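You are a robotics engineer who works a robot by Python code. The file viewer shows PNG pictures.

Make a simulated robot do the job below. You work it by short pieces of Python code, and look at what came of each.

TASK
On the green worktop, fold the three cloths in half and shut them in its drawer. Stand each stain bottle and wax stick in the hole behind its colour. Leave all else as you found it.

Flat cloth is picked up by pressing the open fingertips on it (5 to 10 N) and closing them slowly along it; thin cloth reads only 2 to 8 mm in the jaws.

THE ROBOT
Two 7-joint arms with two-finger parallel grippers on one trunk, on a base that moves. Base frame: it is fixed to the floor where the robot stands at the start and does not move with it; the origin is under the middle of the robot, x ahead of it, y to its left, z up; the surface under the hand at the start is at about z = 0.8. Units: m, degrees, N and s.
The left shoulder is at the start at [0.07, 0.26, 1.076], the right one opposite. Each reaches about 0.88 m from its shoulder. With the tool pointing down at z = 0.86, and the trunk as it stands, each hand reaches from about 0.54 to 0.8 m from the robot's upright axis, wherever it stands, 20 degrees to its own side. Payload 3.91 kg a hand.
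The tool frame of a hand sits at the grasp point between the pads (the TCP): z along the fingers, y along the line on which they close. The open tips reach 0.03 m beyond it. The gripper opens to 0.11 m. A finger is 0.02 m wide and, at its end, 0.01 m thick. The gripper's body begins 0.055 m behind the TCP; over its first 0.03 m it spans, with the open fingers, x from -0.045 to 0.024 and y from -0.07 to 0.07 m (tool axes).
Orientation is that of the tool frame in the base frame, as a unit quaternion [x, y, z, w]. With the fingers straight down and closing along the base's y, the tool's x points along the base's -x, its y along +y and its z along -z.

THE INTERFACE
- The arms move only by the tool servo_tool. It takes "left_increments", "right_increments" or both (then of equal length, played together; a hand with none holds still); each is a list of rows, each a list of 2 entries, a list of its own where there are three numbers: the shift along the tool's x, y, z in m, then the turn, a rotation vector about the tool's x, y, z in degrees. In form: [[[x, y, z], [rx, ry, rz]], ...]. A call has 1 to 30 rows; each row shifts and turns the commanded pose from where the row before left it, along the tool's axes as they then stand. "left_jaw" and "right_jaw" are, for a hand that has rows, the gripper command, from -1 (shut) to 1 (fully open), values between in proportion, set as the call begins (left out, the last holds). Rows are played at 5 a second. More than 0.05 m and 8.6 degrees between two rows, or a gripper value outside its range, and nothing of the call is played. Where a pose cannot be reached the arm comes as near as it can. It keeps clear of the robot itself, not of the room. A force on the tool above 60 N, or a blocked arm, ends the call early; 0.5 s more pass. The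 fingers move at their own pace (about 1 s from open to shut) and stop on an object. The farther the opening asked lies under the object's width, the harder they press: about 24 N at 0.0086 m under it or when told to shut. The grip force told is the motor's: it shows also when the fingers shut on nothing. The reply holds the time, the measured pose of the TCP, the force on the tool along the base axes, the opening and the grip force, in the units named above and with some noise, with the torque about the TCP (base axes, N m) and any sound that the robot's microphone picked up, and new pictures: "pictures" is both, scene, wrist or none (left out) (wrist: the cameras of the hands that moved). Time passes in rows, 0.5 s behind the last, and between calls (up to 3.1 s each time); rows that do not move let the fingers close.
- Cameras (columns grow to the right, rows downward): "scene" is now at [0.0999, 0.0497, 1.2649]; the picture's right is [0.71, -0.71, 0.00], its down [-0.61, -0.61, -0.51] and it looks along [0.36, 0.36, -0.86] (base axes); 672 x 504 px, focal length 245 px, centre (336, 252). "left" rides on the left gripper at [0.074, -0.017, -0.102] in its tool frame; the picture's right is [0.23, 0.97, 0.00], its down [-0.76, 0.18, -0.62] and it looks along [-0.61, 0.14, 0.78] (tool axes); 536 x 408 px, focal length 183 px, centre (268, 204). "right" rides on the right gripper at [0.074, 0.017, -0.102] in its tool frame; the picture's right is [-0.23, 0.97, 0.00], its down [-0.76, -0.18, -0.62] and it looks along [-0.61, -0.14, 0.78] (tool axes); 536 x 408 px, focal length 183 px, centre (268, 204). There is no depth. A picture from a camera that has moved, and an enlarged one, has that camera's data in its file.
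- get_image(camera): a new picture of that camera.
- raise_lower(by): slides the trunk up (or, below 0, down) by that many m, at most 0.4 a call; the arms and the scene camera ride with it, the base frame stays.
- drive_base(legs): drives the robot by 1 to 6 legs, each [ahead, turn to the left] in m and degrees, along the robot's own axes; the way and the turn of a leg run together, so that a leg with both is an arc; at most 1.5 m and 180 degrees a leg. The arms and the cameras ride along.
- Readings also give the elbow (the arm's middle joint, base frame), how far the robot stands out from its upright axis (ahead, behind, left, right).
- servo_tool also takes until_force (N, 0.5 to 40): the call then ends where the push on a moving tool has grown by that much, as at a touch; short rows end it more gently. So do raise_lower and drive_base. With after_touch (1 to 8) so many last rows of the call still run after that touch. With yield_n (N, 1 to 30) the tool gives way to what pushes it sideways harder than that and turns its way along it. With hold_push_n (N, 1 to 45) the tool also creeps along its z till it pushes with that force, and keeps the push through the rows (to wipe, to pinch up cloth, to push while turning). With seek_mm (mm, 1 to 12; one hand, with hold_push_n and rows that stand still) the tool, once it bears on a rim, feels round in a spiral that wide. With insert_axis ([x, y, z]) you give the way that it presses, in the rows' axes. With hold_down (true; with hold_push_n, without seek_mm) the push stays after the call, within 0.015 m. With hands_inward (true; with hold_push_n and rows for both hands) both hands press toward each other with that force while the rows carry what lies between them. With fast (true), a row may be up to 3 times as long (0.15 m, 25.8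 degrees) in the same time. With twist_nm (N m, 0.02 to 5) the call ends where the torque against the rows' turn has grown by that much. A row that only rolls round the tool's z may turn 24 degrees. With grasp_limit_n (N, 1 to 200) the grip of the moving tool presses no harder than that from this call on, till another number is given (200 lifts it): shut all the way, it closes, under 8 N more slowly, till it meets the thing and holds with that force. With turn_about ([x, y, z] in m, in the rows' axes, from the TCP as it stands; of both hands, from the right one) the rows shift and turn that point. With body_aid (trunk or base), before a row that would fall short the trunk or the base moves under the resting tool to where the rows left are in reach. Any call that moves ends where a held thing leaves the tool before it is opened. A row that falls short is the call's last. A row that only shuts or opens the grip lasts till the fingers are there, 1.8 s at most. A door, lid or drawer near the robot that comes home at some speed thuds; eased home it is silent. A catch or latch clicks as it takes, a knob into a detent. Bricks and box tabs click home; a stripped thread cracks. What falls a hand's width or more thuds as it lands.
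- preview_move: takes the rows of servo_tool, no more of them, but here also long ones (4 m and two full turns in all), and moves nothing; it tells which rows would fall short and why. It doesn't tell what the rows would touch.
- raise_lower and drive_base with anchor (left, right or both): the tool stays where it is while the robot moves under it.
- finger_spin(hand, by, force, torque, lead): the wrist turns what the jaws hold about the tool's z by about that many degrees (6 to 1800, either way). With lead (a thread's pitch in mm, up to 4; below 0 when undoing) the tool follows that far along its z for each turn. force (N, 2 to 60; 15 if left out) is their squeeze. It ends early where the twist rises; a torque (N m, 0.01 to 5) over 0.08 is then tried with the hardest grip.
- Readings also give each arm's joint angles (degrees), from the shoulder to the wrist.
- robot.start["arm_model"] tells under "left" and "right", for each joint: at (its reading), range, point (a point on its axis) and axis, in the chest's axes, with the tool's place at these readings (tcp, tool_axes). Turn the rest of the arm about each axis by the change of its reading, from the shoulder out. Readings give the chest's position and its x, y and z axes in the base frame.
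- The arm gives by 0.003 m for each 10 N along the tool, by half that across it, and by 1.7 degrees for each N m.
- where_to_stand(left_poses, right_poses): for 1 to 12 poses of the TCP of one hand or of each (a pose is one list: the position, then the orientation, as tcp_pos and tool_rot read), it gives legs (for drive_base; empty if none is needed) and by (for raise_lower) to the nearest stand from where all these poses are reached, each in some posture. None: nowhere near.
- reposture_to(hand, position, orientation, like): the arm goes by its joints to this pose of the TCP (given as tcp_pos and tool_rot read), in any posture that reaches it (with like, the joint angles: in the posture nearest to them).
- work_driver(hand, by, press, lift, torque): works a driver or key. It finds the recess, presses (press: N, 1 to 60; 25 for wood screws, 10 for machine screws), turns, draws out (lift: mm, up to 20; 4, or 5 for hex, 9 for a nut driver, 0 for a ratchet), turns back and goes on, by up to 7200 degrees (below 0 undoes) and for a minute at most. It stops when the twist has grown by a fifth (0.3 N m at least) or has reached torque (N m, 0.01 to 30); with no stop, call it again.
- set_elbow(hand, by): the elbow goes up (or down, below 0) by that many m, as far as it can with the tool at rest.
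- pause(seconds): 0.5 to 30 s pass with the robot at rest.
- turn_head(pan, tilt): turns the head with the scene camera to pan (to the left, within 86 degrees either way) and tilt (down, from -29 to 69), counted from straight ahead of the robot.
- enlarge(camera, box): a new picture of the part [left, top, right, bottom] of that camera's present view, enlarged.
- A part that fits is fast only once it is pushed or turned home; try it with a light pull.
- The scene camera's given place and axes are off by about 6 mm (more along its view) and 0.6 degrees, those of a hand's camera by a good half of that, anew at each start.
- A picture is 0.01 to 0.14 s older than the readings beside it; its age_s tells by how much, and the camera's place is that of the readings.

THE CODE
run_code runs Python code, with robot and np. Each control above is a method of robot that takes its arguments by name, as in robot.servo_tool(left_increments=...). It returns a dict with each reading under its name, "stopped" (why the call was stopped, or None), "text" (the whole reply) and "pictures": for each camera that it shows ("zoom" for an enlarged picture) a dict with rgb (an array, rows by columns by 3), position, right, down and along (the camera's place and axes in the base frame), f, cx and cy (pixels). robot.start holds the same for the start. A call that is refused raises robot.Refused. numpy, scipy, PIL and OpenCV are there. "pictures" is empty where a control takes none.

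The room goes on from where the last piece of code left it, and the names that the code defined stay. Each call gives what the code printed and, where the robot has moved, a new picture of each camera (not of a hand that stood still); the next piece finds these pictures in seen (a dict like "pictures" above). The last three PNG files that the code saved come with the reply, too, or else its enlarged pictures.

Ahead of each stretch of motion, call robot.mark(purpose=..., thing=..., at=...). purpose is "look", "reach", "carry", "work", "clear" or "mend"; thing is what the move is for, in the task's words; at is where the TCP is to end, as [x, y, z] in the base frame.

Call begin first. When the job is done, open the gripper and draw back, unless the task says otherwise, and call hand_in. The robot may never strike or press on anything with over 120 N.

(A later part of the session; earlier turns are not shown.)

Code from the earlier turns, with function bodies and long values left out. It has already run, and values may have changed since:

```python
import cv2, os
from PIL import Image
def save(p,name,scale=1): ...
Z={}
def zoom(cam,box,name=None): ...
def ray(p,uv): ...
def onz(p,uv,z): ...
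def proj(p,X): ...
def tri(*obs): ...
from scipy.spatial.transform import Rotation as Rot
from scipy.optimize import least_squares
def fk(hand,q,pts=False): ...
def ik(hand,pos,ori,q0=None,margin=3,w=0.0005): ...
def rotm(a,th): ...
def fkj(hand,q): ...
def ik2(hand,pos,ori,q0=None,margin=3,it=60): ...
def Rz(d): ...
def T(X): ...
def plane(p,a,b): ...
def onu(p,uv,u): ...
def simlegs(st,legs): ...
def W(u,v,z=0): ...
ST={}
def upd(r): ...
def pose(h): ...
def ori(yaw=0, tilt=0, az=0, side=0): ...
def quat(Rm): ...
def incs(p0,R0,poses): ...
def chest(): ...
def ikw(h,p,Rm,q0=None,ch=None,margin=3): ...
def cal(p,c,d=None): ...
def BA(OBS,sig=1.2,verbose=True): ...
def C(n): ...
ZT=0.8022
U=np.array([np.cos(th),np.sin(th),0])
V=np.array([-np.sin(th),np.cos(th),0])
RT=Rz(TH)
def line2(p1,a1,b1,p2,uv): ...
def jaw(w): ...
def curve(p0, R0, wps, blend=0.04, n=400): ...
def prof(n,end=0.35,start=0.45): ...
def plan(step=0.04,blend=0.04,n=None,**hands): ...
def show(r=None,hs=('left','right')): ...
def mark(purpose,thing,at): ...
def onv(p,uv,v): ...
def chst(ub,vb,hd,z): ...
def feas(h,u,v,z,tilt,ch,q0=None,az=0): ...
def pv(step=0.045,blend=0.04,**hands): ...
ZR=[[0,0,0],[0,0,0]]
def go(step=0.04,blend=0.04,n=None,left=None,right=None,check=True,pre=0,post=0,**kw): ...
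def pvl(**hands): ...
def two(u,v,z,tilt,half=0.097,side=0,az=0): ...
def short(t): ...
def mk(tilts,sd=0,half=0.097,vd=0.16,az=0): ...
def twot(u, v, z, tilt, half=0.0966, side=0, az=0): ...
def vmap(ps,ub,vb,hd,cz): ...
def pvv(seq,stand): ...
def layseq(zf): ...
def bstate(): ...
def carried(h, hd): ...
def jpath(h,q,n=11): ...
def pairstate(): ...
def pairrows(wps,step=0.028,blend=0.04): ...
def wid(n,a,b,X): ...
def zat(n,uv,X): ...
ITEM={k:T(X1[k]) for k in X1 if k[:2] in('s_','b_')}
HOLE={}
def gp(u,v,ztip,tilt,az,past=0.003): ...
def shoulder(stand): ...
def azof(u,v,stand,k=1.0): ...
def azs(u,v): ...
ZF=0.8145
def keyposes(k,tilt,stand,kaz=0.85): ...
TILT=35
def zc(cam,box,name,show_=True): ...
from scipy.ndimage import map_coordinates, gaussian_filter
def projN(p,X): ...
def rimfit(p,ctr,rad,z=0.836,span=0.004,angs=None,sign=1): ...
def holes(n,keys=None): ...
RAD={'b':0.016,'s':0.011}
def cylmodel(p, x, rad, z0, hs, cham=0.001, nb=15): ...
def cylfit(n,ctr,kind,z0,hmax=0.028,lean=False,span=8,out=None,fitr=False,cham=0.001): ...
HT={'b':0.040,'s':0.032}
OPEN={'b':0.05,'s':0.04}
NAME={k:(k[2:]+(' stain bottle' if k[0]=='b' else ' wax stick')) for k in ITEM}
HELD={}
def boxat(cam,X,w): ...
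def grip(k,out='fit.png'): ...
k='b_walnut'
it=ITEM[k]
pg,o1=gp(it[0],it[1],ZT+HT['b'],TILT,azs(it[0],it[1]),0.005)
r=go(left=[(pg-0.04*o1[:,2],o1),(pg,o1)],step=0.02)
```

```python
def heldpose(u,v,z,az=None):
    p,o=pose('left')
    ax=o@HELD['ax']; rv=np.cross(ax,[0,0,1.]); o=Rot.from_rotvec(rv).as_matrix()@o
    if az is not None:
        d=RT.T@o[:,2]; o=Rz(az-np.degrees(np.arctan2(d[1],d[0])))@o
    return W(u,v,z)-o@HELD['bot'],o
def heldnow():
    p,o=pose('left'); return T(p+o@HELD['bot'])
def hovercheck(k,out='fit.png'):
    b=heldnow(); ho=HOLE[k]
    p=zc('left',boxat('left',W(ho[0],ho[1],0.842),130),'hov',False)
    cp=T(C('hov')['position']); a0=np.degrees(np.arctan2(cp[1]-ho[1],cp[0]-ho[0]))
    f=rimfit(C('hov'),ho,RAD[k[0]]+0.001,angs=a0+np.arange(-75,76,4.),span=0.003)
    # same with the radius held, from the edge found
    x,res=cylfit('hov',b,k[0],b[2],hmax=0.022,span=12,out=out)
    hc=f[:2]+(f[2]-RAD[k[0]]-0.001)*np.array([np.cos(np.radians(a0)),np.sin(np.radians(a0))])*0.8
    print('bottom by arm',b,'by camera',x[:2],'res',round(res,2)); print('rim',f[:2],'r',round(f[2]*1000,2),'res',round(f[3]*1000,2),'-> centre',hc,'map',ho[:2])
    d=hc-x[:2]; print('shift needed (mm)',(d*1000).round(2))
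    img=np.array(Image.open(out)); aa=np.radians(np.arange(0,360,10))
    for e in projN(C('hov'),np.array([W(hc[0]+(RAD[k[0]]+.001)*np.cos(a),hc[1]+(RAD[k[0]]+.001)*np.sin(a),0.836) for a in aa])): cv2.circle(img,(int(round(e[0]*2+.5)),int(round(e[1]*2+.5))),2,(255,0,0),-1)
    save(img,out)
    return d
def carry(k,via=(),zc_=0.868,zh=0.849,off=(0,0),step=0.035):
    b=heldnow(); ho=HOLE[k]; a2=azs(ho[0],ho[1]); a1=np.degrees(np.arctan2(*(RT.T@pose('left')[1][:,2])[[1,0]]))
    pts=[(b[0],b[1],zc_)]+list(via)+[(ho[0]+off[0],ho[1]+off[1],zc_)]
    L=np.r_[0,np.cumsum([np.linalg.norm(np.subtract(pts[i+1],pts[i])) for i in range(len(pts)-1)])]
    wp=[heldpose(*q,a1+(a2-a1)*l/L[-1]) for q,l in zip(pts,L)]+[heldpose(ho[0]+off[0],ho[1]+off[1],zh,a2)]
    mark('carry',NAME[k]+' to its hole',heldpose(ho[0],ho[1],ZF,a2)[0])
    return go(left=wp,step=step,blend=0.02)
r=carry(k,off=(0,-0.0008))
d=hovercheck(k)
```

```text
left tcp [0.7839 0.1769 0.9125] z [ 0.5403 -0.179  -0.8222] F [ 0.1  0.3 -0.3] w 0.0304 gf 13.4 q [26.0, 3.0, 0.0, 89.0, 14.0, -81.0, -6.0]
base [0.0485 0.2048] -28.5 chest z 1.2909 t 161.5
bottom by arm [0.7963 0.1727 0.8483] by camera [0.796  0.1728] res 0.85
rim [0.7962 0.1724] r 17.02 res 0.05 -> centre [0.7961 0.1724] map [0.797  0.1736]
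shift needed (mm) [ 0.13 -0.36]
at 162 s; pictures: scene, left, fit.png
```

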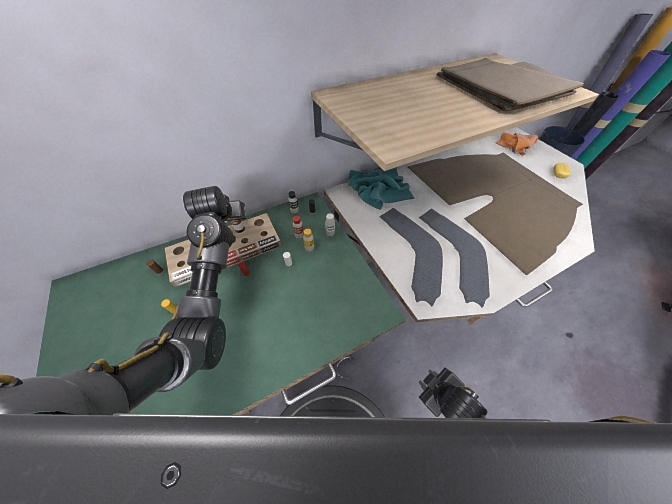

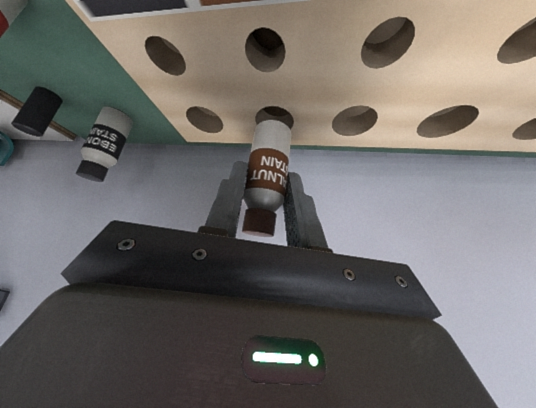

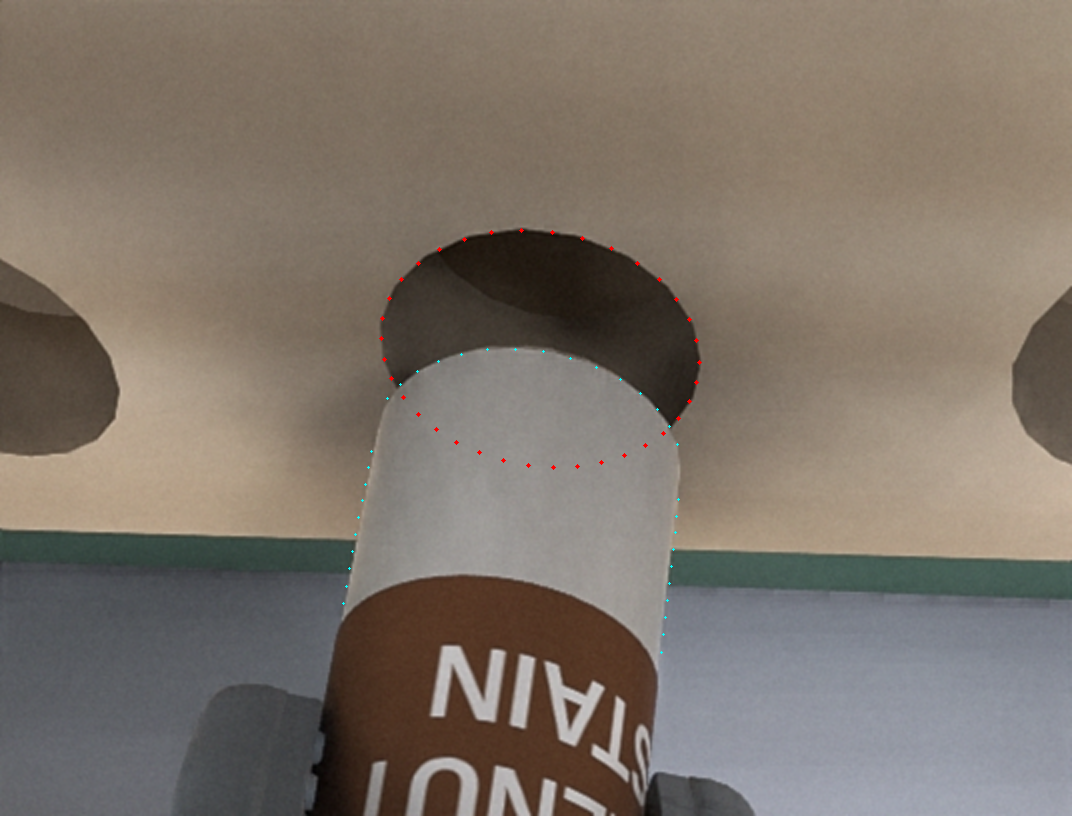

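```python
def insert(d,zend=ZF-0.003,force=3.5):
    p,o=pose('left'); b=heldnow(); dz=b[2]-zend; n=int(np.ceil(dz/0.005))
    ps=[(p+(d[0]*U+d[1]*V)*min(1,(i+1)/1.0)-np.array([0,0,dz*(i+1)/n]),o) for i in range(n)]
    r=upd(robot.servo_tool(left_increments=incs(p,o,ps),until_force=force)); show(r,('left',)); print('bottom',heldnow()); return r
r=insert(d)
```

```text
STOPPED: stopped in row 8 (left hand): the force on the tool changed by as much as was asked; the commanded pose now lies on the row's line, as far along as the tool got
left tcp [0.7851 0.1762 0.8784] z [ 0.541  -0.1819 -0.8211] F [0.3 0.2 0.5] w 0.0304 gf 13.8 q [25.0, 2.0, 2.0, 85.0, 13.0, -75.0, -6.0]
base [0.0485 0.2048] -28.5 chest z 1.2909 t 163.9
bottom [0.7976 0.1719 0.8142]
at 164 s; pictures: scene, left
```

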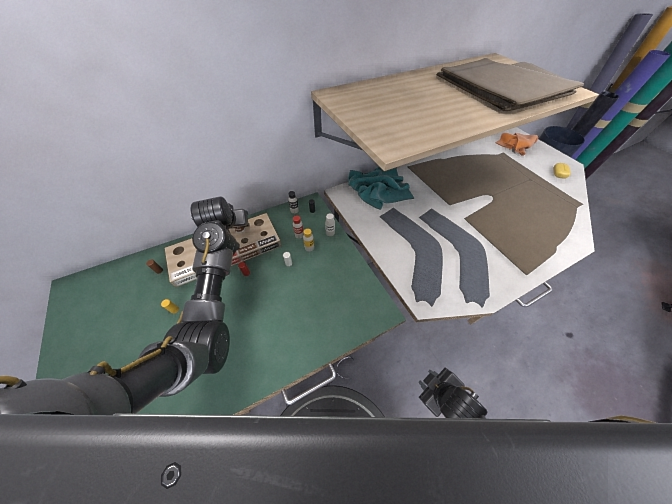

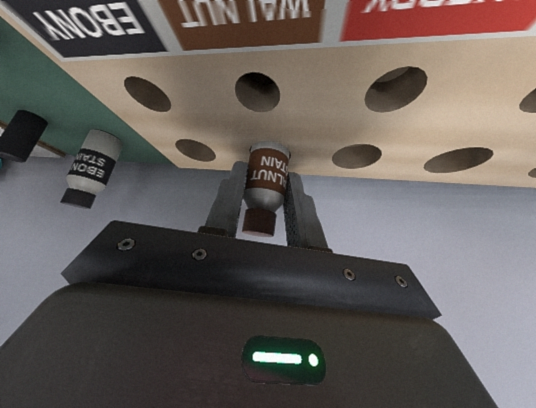

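```python
POS={k:np.array([ITEM[k][0],ITEM[k][1],ZT]) for k in ITEM}
def boxpts(x,y,z,n=(3,3,3)): return np.array([[a,b,c] for a in np.linspace(*x,n[0]) for b in np.linspace(*y,n[1]) for c in np.linspace(*z,n[2])])
def handpts(w):
    P=[]
    for s in (1,-1):
        P+=[boxpts((-.01,.01),(s*w/2,s*(w/2+.01)),(0.005,.03),(3,2,4)),boxpts((-.01,.01),(s*w/2,s*(w/2+.018)),(-.055,0.005),(3,2,7))]
    P+=[boxpts((-.045,.024),(-.07,.07),(-.085,-.055),(5,9,2)),boxpts((.055,.10),(-.04,.006),(-.13,-.085),(4,4,4))]
    return np.vstack(P)
def clearance(wps,w,skip=(),held=None,blend=0.02):
    f,Lc_=curve(*pose('left'),wps,blend); HP=handpts(w); best={}
    if held:
        rr=RAD[held[0]]; e1=np.array([0,1.,0]); e2=np.cross(HELD['ax'],e1)
        HP=np.vstack([HP]+[HELD['bot']+h*HELD['ax']+rr*(np.cos(a)*e1+np.sin(a)*e2) for h in (0,.02,.04) for a in np.arange(0,6.28,.5)])
    for x in np.linspace(0,1,int(Lc_/0.006)+2):
        p,o=f(x); X=(p+HP@o.T)@np.array([U,V,[0,0,1]]).T
        for k,c in POS.items():
            if k in skip: continue
            hh=0.087 if k[0]=='b' else 0.051
            d=np.hypot(np.clip(np.linalg.norm(X[:,:2]-c[:2],axis=1)-RAD[k[0]],0,None),np.clip(X[:,2]-c[2]-hh,0,None)).min(); best[k]=min(best.get(k,9),d)
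        Xh=X[:len(handpts(w))]
        dd=np.linalg.norm(np.clip(np.abs(Xh-[0.76,0.24,0.819])-[0.07,0.171,0.017],0,None),axis=1).min(); best['rack']=min(best.get('rack',9),dd)
        best['wall']=min(best.get('wall',9),0.883-X[:,0].max())
    return {k:round(float(v)*1000,1) for k,v in sorted(best.items(),key=lambda kv:kv[1])[:4]}
OFF=np.array([-0.0003,-0.001])
def nextplan(k,az=None,back=0.065,pre=0.085,via=()):
    p,o=pose('left'); it=ITEM[k]; a=azs(it[0],it[1]) if az is None else az
    pg,o1=gp(it[0]+OFF[0],it[1]+OFF[1],ZT+HT[k[0]],TILT,a,0.005)
    return [(p-back*o[:,2],o)]+list(via)+[(pg-pre*o1[:,2],o1),(pg,o1)]
def placed(k): POS[k]=np.array([HOLE[k][0],HOLE[k][1],ZF])
placed('b_walnut')
k='b_pine'; wp=nextplan(k)
print(clearance(wp,0.05),short(pv(left=wp,step=0.035,blend=0.02)))
```

```text
{'b_walnut': 7.7, 'b_pine': 8.0, 'rack': 12.0, 'b_cherry': 21.0} every row is in reach
at 164 s; pictures: scene
```

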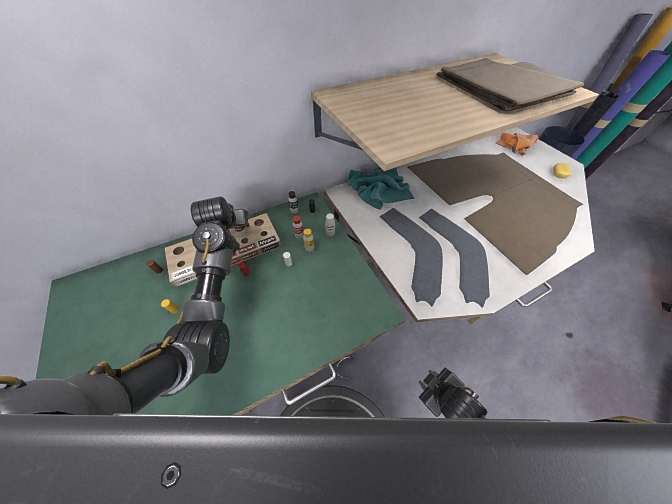

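```python
def fetch(k,prev,wp,step=0.03):
    mark('reach',NAME[k],wp[-1][0])
    r=go(left=wp,step=step,blend=0.02,pre=1,left_jaw=jaw(max(OPEN[k[0]],OPEN[prev[0]])))
    if r['stopped'] or np.linalg.norm(ST['left_force'])>2: raise RuntimeError('touch on the way')
    grip(k)
fetch(k,'b_walnut',wp)
```

```text
left tcp [ 0.6286 -0.0054  0.8664] z [ 0.4494 -0.3556 -0.8195] F [-0.2  0.2  0. ] w 0.0504 gf 0.1 q [20.0, -2.0, -26.0, 90.0, 12.0, -76.0, 4.0]
base [0.0485 0.2048] -28.5 chest z 1.2909 t 168.1
left tcp [ 0.629  -0.0053  0.8658] z [ 0.4509 -0.3563 -0.8184] F [0.2 0.9 0.2] w 0.0304 gf 13.2 q [20.0, -2.0, -26.0, 90.0, 12.0, -76.0, 4.0]
base [0.0485 0.2048] -28.5 chest z 1.2909 t 169.4
held at [ 0.6396 -0.0135] res 0.77 in tool (mm) [25.6 -0.2 59.7]
at 169 s; pictures: scene, left, fit.png
```

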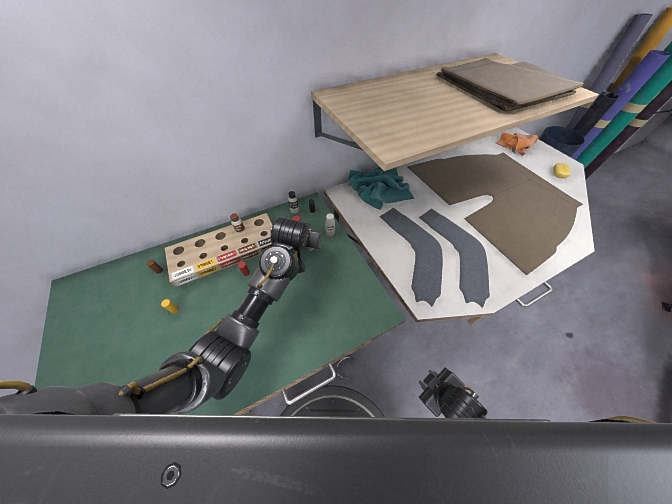

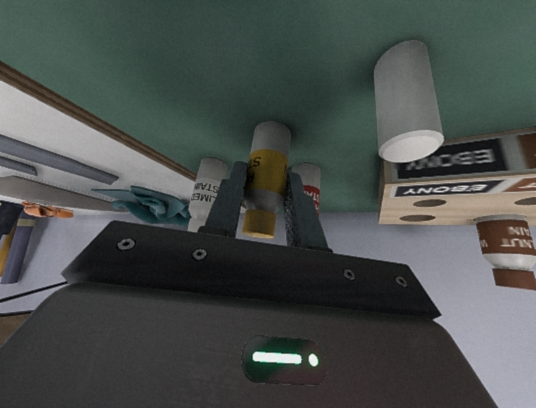

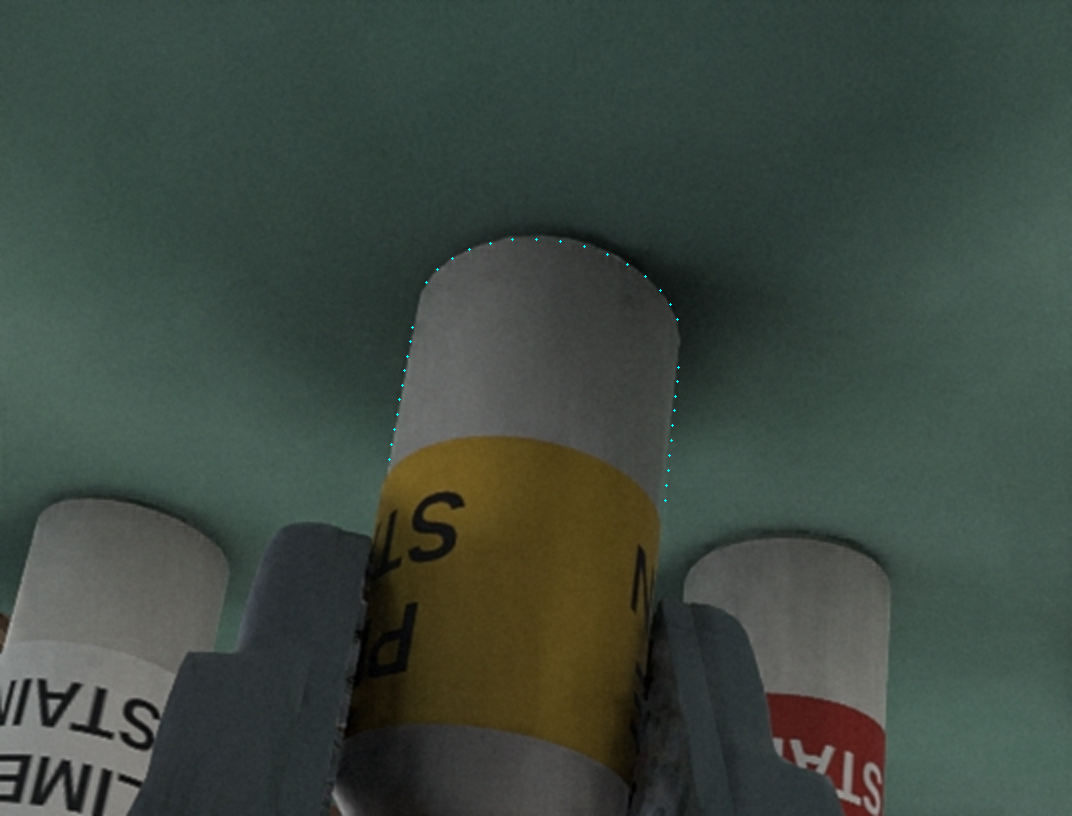

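```python
def carryplan(k,via=(),zc_=0.868,zh=0.849,off=OFF,az=None):
    b=heldnow(); ho=HOLE[k]; a2=azs(ho[0],ho[1]) if az is None else az; a1=np.degrees(np.arctan2(*(RT.T@pose('left')[1][:,2])[[1,0]]))
    pts=[(b[0],b[1],zc_)]+[tuple(v)+((zc_,) if len(v)==2 else ()) for v in via]+[(ho[0]+off[0],ho[1]+off[1],zc_)]
    L=np.r_[0,np.cumsum([np.linalg.norm(np.subtract(pts[i+1],pts[i])) for i in range(len(pts)-1)])]
    return [heldpose(*q,a1+(a2-a1)*l/L[-1]) for q,l in zip(pts,L)]+[heldpose(ho[0]+off[0],ho[1]+off[1],zh,a2)]
def deliver(k,via=(),step=0.032,**kw):
    wp=carryplan(k,via,**kw); cl=clearance(wp,2*RAD[k[0]],skip=(k,),held=k); print(cl)
    assert min(cl.values())>9
    mark('carry',NAME[k]+' to its hole',wp[-1][0]-[0,0,0.035])
    r=go(left=wp,step=step,blend=0.02)
    if r['stopped']: raise RuntimeError('stopped')
    d=hovercheck(k)
    if np.linalg.norm(d)<0.0025:
        r=insert(d)
        if heldnow()[2]<ZF+0.002: placed(k); print('PLACED',k)
    return d
d=deliver('b_pine',via=[(0.735,0.26)])
```

```text
{'b_cherry': 26.6, 's_limed': 31.0, 'rack': 46.2, 's_cherry': 47.9}
left tcp [0.7832 0.3069 0.9118] z [ 0.5641 -0.0834 -0.8215] F [-0.1  0.2 -0.4] w 0.0304 gf 13.4 q [20.0, 7.0, 14.0, 98.0, 15.0, -84.0, -10.0]
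base [0.0485 0.2048] -28.5 chest z 1.2909 t 173.1
bottom by arm [0.7961 0.3049 0.8481] by camera [0.7966 0.3051] res 0.71
rim [0.7965 0.3043] r 17.07 res 0.05 -> centre [0.7964 0.3043] map [0.797  0.3056]
shift needed (mm) [-0.12 -0.78]
STOPPED: stopped in row 8 (left hand): the force on the tool changed by as much as was asked; the commanded pose now lies on the row's line, as far along as the tool got
left tcp [0.7838 0.3061 0.8777] z [ 0.5656 -0.0838 -0.8204] F [ 0.2 -0.4  0.9] w 0.0304 gf 13.8 q [19.0, 4.0, 16.0, 94.0, 13.0, -78.0, -11.0]
base [0.0485 0.2048] -28.5 chest z 1.2909 t 175.6
bottom [0.7968 0.3041 0.8141]
PLACED b_pine
at 176 s; pictures: scene, left, fit.png
```

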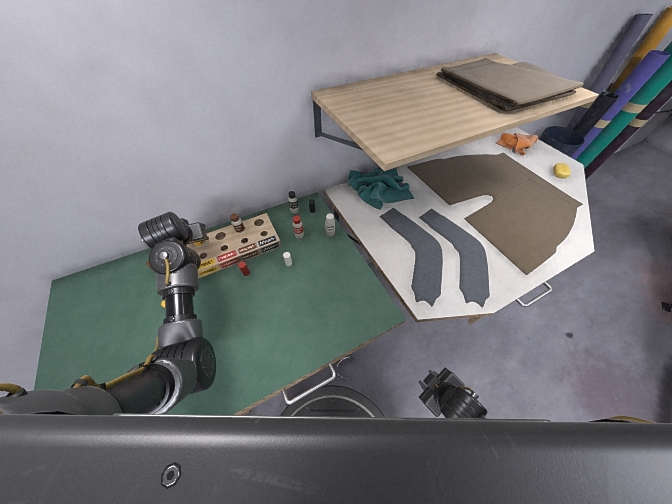

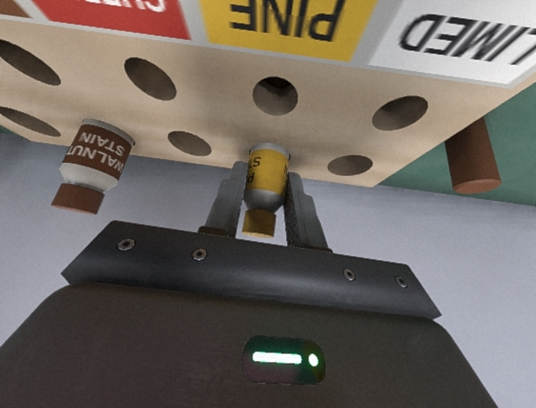

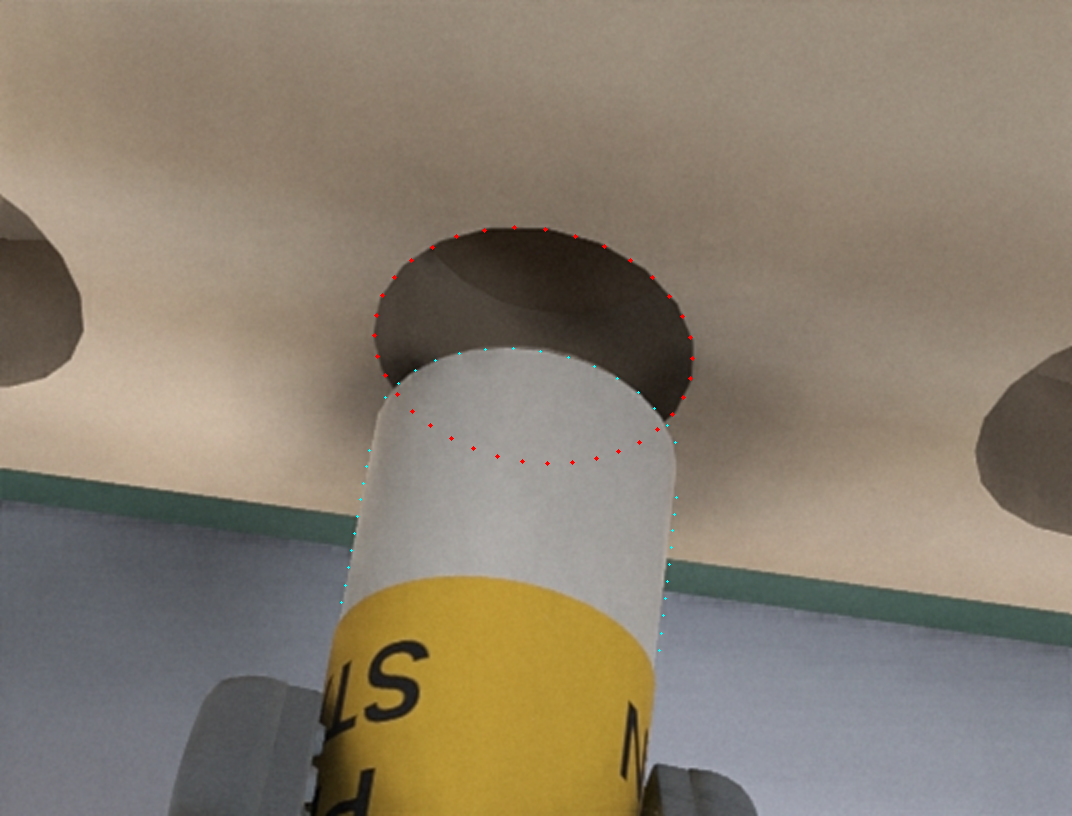

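```python
OPEN={'b':0.046,'s':0.037}
k='b_cherry'; wp=nextplan(k,back=0.07)
cl=clearance(wp,0.046); print(cl); assert min(cl.values())>4
fetch(k,'b_pine',wp)
```

```text
{'b_pine': 5.6, 'b_cherry': 6.0, 'rack': 11.3, 's_limed': 27.9}
left tcp [0.6973 0.0015 0.8653] z [ 0.4749 -0.3213 -0.8193] F [-0.   0.3  0.1] w 0.0464 gf 0.2 q [27.0, -4.0, -18.0, 79.0, 9.0, -71.0, 4.0]
base [0.0485 0.2048] -28.5 chest z 1.2909 t 180.1
left tcp [0.697  0.0022 0.8652] z [ 0.4735 -0.3207 -0.8204] F [ 0.1  0.2 -0.1] w 0.0304 gf 13.5 q [27.0, -4.0, -18.0, 79.0, 9.0, -71.0, 4.0]
base [0.0485 0.2048] -28.5 chest z 1.2909 t 181.2
held at [ 0.7062 -0.0043] res 0.54 in tool (mm) [26.8 -0.2 58.1]
at 181 s; pictures: scene, left, fit.png
```

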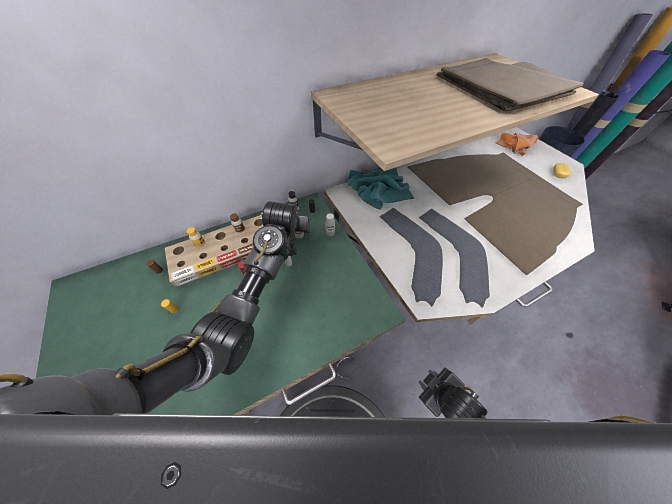

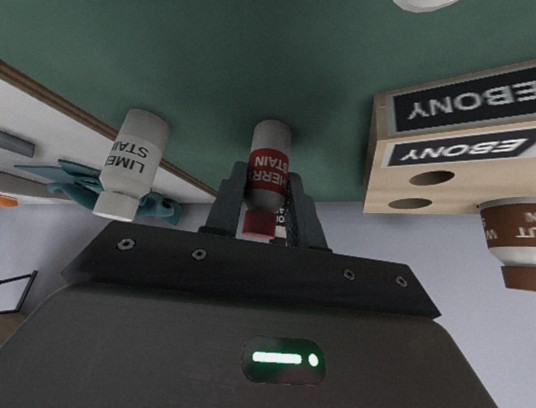

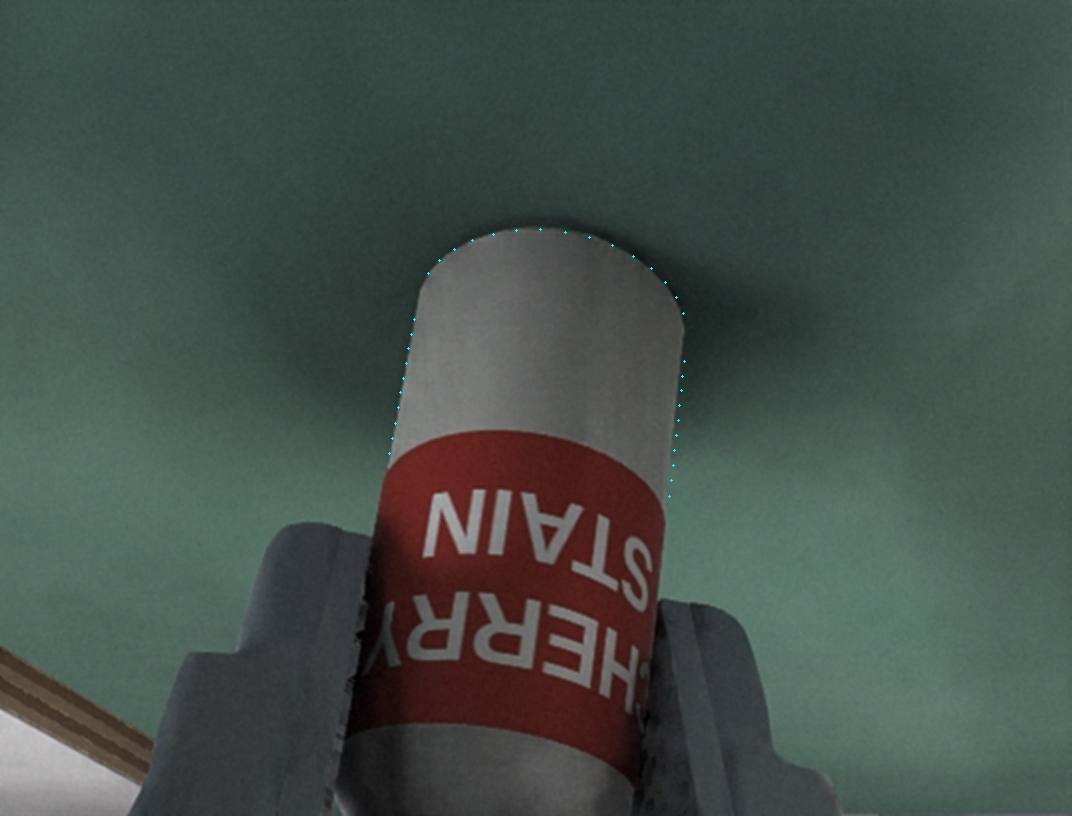

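```python
d=deliver('b_cherry',via=[(0.738,0.235)],step=0.03)
```

```text
{'b_pine': 15.1, 'b_walnut': 21.0, 's_limed': 26.9, 'rack': 40.6}
left tcp [0.7875 0.2413 0.9126] z [ 0.5581 -0.136  -0.8186] F [-0.1  0.2 -0.4] w 0.0304 gf 13.7 q [23.0, 6.0, 7.0, 94.0, 10.0, -82.0, -4.0]
base [0.0485 0.2048] -28.5 chest z 1.2909 t 184.6
bottom by arm [0.7986 0.2384 0.8496] by camera [0.799  0.2383] res 1.17
rim [0.7963 0.2383] r 16.99 res 0.04 -> centre [0.7963 0.2383] map [0.797  0.2396]
shift needed (mm) [-2.74 -0.02]
at 185 s; pictures: scene, left, fit.png
```

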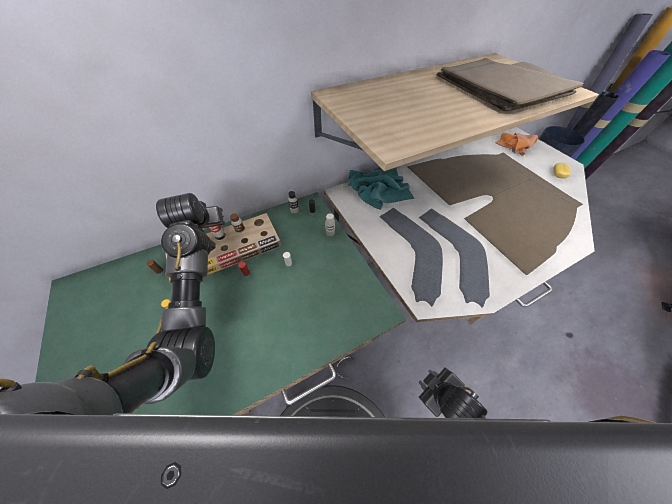

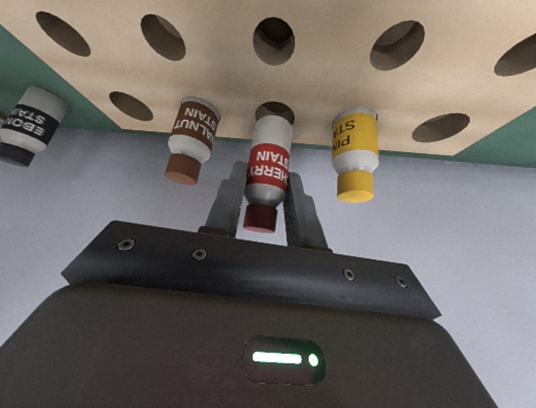

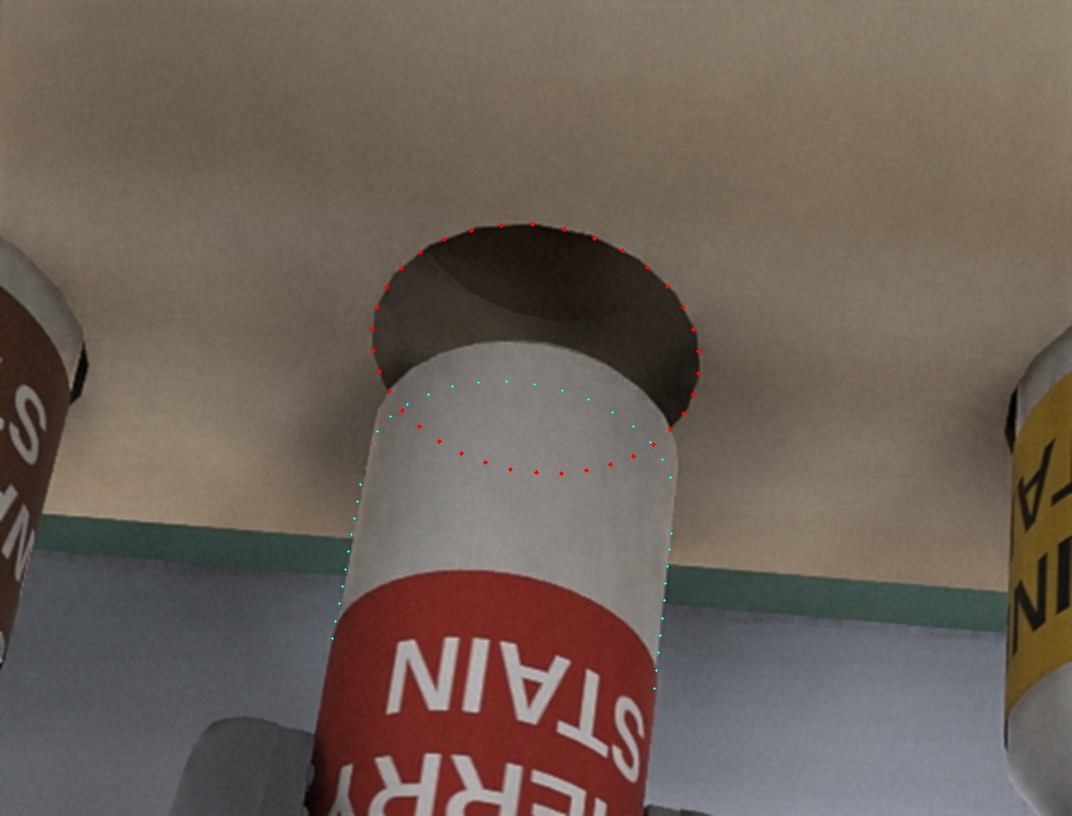

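```python
zc('left',[195,90,345,204],'m1',False); zc('left',[185,100,375,245],'m2'); zc('scene',[165,190,277,274],'m3')
r=upd(robot.preview_move(left_increments=[ZR])) if False else None
c=C('m2'); print(T(c['position']),T(C('hov')['position']),T(C('grip')['position']))
save(Z['grip'],'m0.png')
```

```text
[0.6691 0.2535 0.9525] [0.6691 0.2535 0.9525] [0.5904 0.0552 0.9052]
at 185 s; pictures: m2.png, m3.png, m0.png
```

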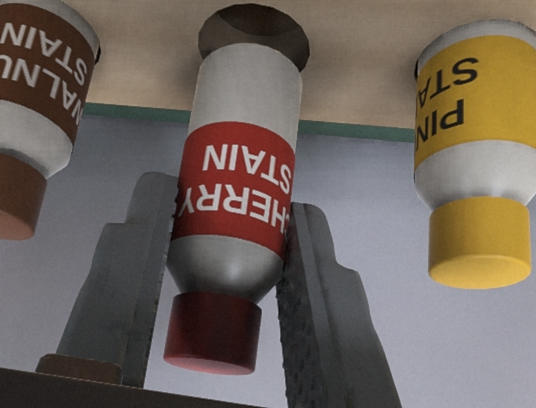

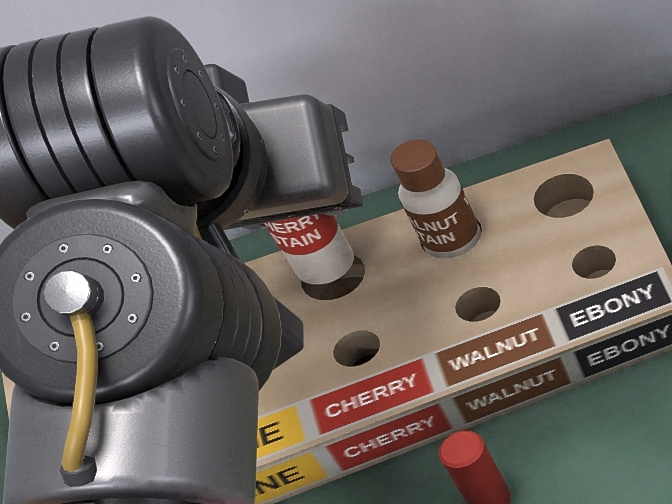

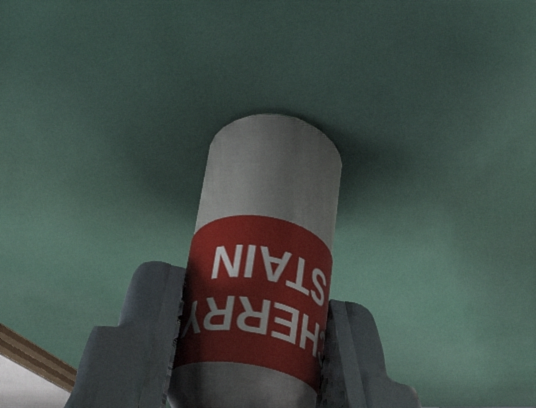

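```python
def ringpts(p,x,h,rad,frac=0.7,nb=13,far=False):
    b=W(x[0],x[1],x[2]); ax=np.array([0,0,1.])+x[3]*U+x[4]*V; ax/=np.linalg.norm(ax)
    d=p['position']-b; d-=ax*(d@ax); D=np.linalg.norm(d); e1=d/D; e2=np.cross(ax,e1); al=np.arccos(rad/D)
    return np.array([b+h*ax+rad*(np.cos(a)*e1*(-1 if far else 1)+np.sin(a)*e2) for a in np.linspace(-al*frac,al*frac,nb)])
def sidepts(p,x,hs,rad,s):
    b=W(x[0],x[1],x[2]); ax=np.array([0,0,1.])+x[3]*U+x[4]*V; ax/=np.linalg.norm(ax)
    d=p['position']-b; d-=ax*(d@ax); D=np.linalg.norm(d); e1=d/D; e2=np.cross(ax,e1); al=np.arccos(rad/D)
    return np.array([b+h*ax+rad*(np.cos(al)*e1+s*np.sin(al)*e2) for h in hs])
def genfit(curves,x0,pri,spans=(16,8,4,3),out=None):
    # curves: list of (picture name, function(p,x)->points)
    x=np.array(x0,float); Cs={n:C(n) for n,_ in curves}; IM={n:[gaussian_filter(Z[n]['rgb'][:,:,k].astype(float),0.9) for k in range(3)] for n in Cs}
    for span in spans:
        D=[]
        for n,fn in curves:
            a=projN(Cs[n],fn(Cs[n],x)); tg=np.gradient(a,axis=0); tg/=np.linalg.norm(tg,axis=1)[:,None]; nn=np.c_[tg[:,1],-tg[:,0]]
            ts=np.linspace(-span,span,81); E=[]
            for i in range(len(a)):
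                px=a[i]+ts[:,None]*nn[i]
                gr=np.sqrt(sum(np.gradient(map_coordinates(ch,[px[:,1],px[:,0]],order=1,mode='nearest'))**2 for ch in IM[n]))
                j=np.argmax(gr); w=np.clip(gr-0.6*gr[j],0,None)*(np.abs(ts-ts[j])<2.5); E.append(a[i]+nn[i]*(ts*w).sum()/max(w.sum(),1e-9))
            D.append((np.array(E),nn))
        f=lambda y: np.concatenate([((projN(Cs[n],fn(Cs[n],y))-E)*nn).sum(1) for (n,fn),(E,nn) in zip(curves,D)]+[(y-x0)/pri])
        s=least_squares(f,x,loss='cauchy',f_scale=max(0.6,span/6),x_scale=np.minimum(pri,1e-3)); x=s.x
    if out:
        n0=curves[0][0]; img=cv2.resize(Z[n0]['rgb'],None,fx=2,fy=2,interpolation=cv2.INTER_CUBIC).copy()
        for n,fn in curves:
            if n==n0:
                for e in projN(Cs[n],fn(Cs[n],x)): cv2.circle(img,(int(round(e[0]*2+.5)),int(round(e[1]*2+.5))),2,(0,255,255),-1)
        save(img,out)
    return x,np.median(np.abs(s.fun[:-len(x)]))
# heights of the label's edges, and true radius, from the bottle standing on the worktop
def zat2(n,uv,ctr,rad):
    o,d=ray(C(n),uv); c=W(ctr[0],ctr[1]); dd=np.linalg.norm(o[:2]-c[:2])-rad; return o[2]+d[2]*dd/np.linalg.norm(d[:2])
print(zat2('grip',(262,215.5),(0.7062,-0.0043),.016)-ZT,zat2('grip',(245,362),(0.7062,-0.0043),.016)-ZT)
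cur=[('grip',lambda p,x:ringpts(p,x,0.0006,x[5])),('grip',lambda p,x:ringpts(p,x,x[6],x[5])),('grip',lambda p,x:ringpts(p,x,x[7],x[5],0.5))]+[('grip',(lambda s:lambda p,x:sidepts(p,x,np.linspace(.003,.03,10),x[5],s))(s)) for s in (1,-1)]
xg,res=genfit(cur,np.array([0.7062,-0.0043,ZT,0,0,0.016,0.023,0.051]),np.array([.003,.003,1e-5,1e-4,1e-4,.001,.005,.005]),spans=(10,5,3),out='fit0.png'); print(xg,res)
```

```text
0.025957081830125572 0.05785920692612245
[ 0.7062 -0.0045  0.8022  0.      0.      0.0158  0.0258  0.0515] 0.16032543794336165
at 185 s; pictures: fit0.png
```

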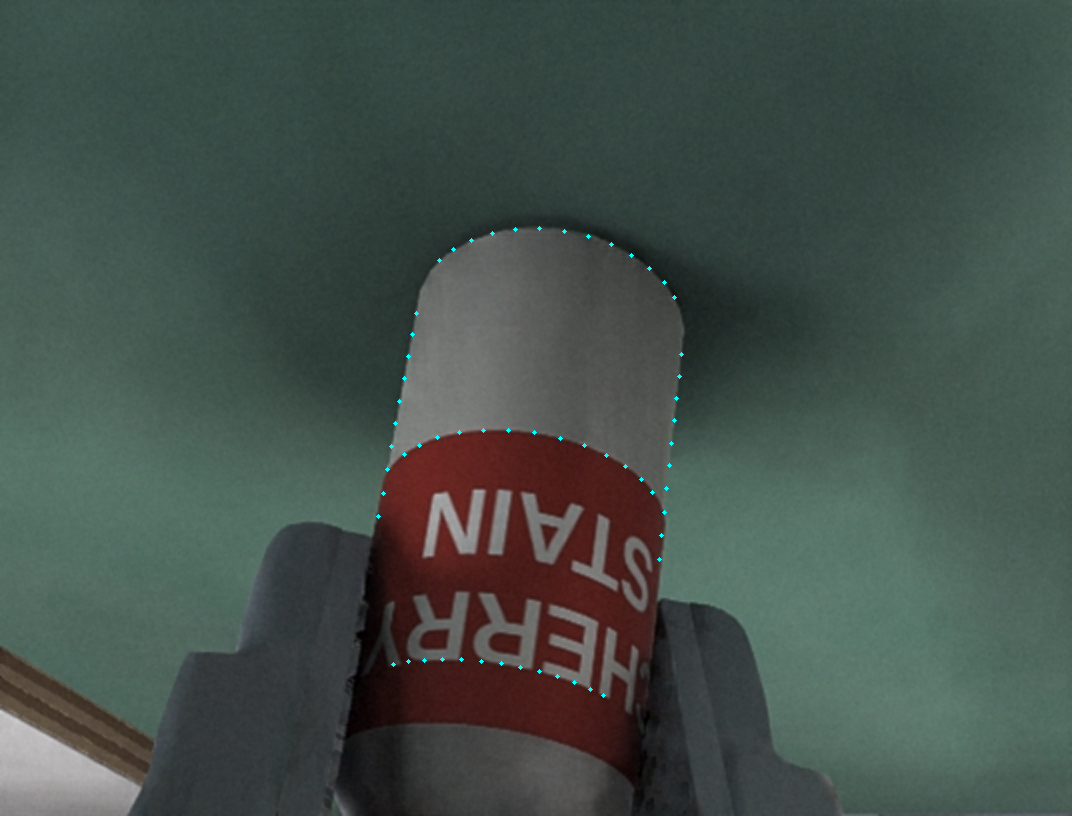

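```python
xg,res=genfit(cur,np.array([0.7062,-0.0043,ZT,0,0,0.016,0.026,0.058]),np.array([.003,.003,1e-5,1e-4,1e-4,.001,.005,.005]),spans=(6,4,3)); print(xg,res)
RB,H1_,H2_=xg[5:8]
def botcurves(n,label2=True,hs=(.003,.03)):
    c=[(n,lambda p,x:ringpts(p,x,0.0006,RB)),(n,lambda p,x:ringpts(p,x,H1_,RB))]+[(n,(lambda s:lambda p,x:sidepts(p,x,np.linspace(*hs,10),RB,s))(s)) for s in (1,-1)]
    if label2: c.append((n,lambda p,x:ringpts(p,x,H2_,RB,0.5)))
    return c
b=heldnow(); x0=np.array([b[0]-0.002,b[1],b[2]-0.003,0,0])
xa,res=genfit(botcurves('m2'),x0,np.array([.01,.01,.01,.2,.2]),spans=(8,5,3),out='fit.png'); print('hand only',xa,res)
f1=rimfit(C('m3'),HOLE['b_ebony'],0.017); f2=rimfit(C('m3'),HOLE['s_walnut'],0.012); print('scene offsets',f1[:2]-HOLE['b_ebony'][:2],f2[:2]-HOLE['s_walnut'][:2])
xb,res=genfit(botcurves('m3',False,(.003,.025)),xa,np.array([.01,.01,1e-5,.002,.002]),spans=(6,4,3),out='fit0.png'); print('scene, at that height',xb,res)
xc,res=genfit(botcurves('m2')+botcurves('m3',False,(.003,.025)),xa,np.array([.01,.01,.01,.2,.2]),spans=(5,3)); print('both',xc,res)
```

```text
[ 0.7062 -0.0045  0.8022  0.      0.      0.0158  0.0258  0.058 ] 0.13597192129655225
hand only [ 0.7983  0.2385  0.846  -0.0068 -0.0005] 0.14553026154169071
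scene offsets [-0.0001 -0.0004] [-0.0001 -0.0004]
scene, at that height [ 0.7987  0.2396  0.846  -0.0068 -0.0004] 0.1168162776092512
both [ 0.7978  0.2386  0.8467 -0.0179  0.0004] 0.3481320110710464
at 185 s; pictures: fit.png, fit0.png
```

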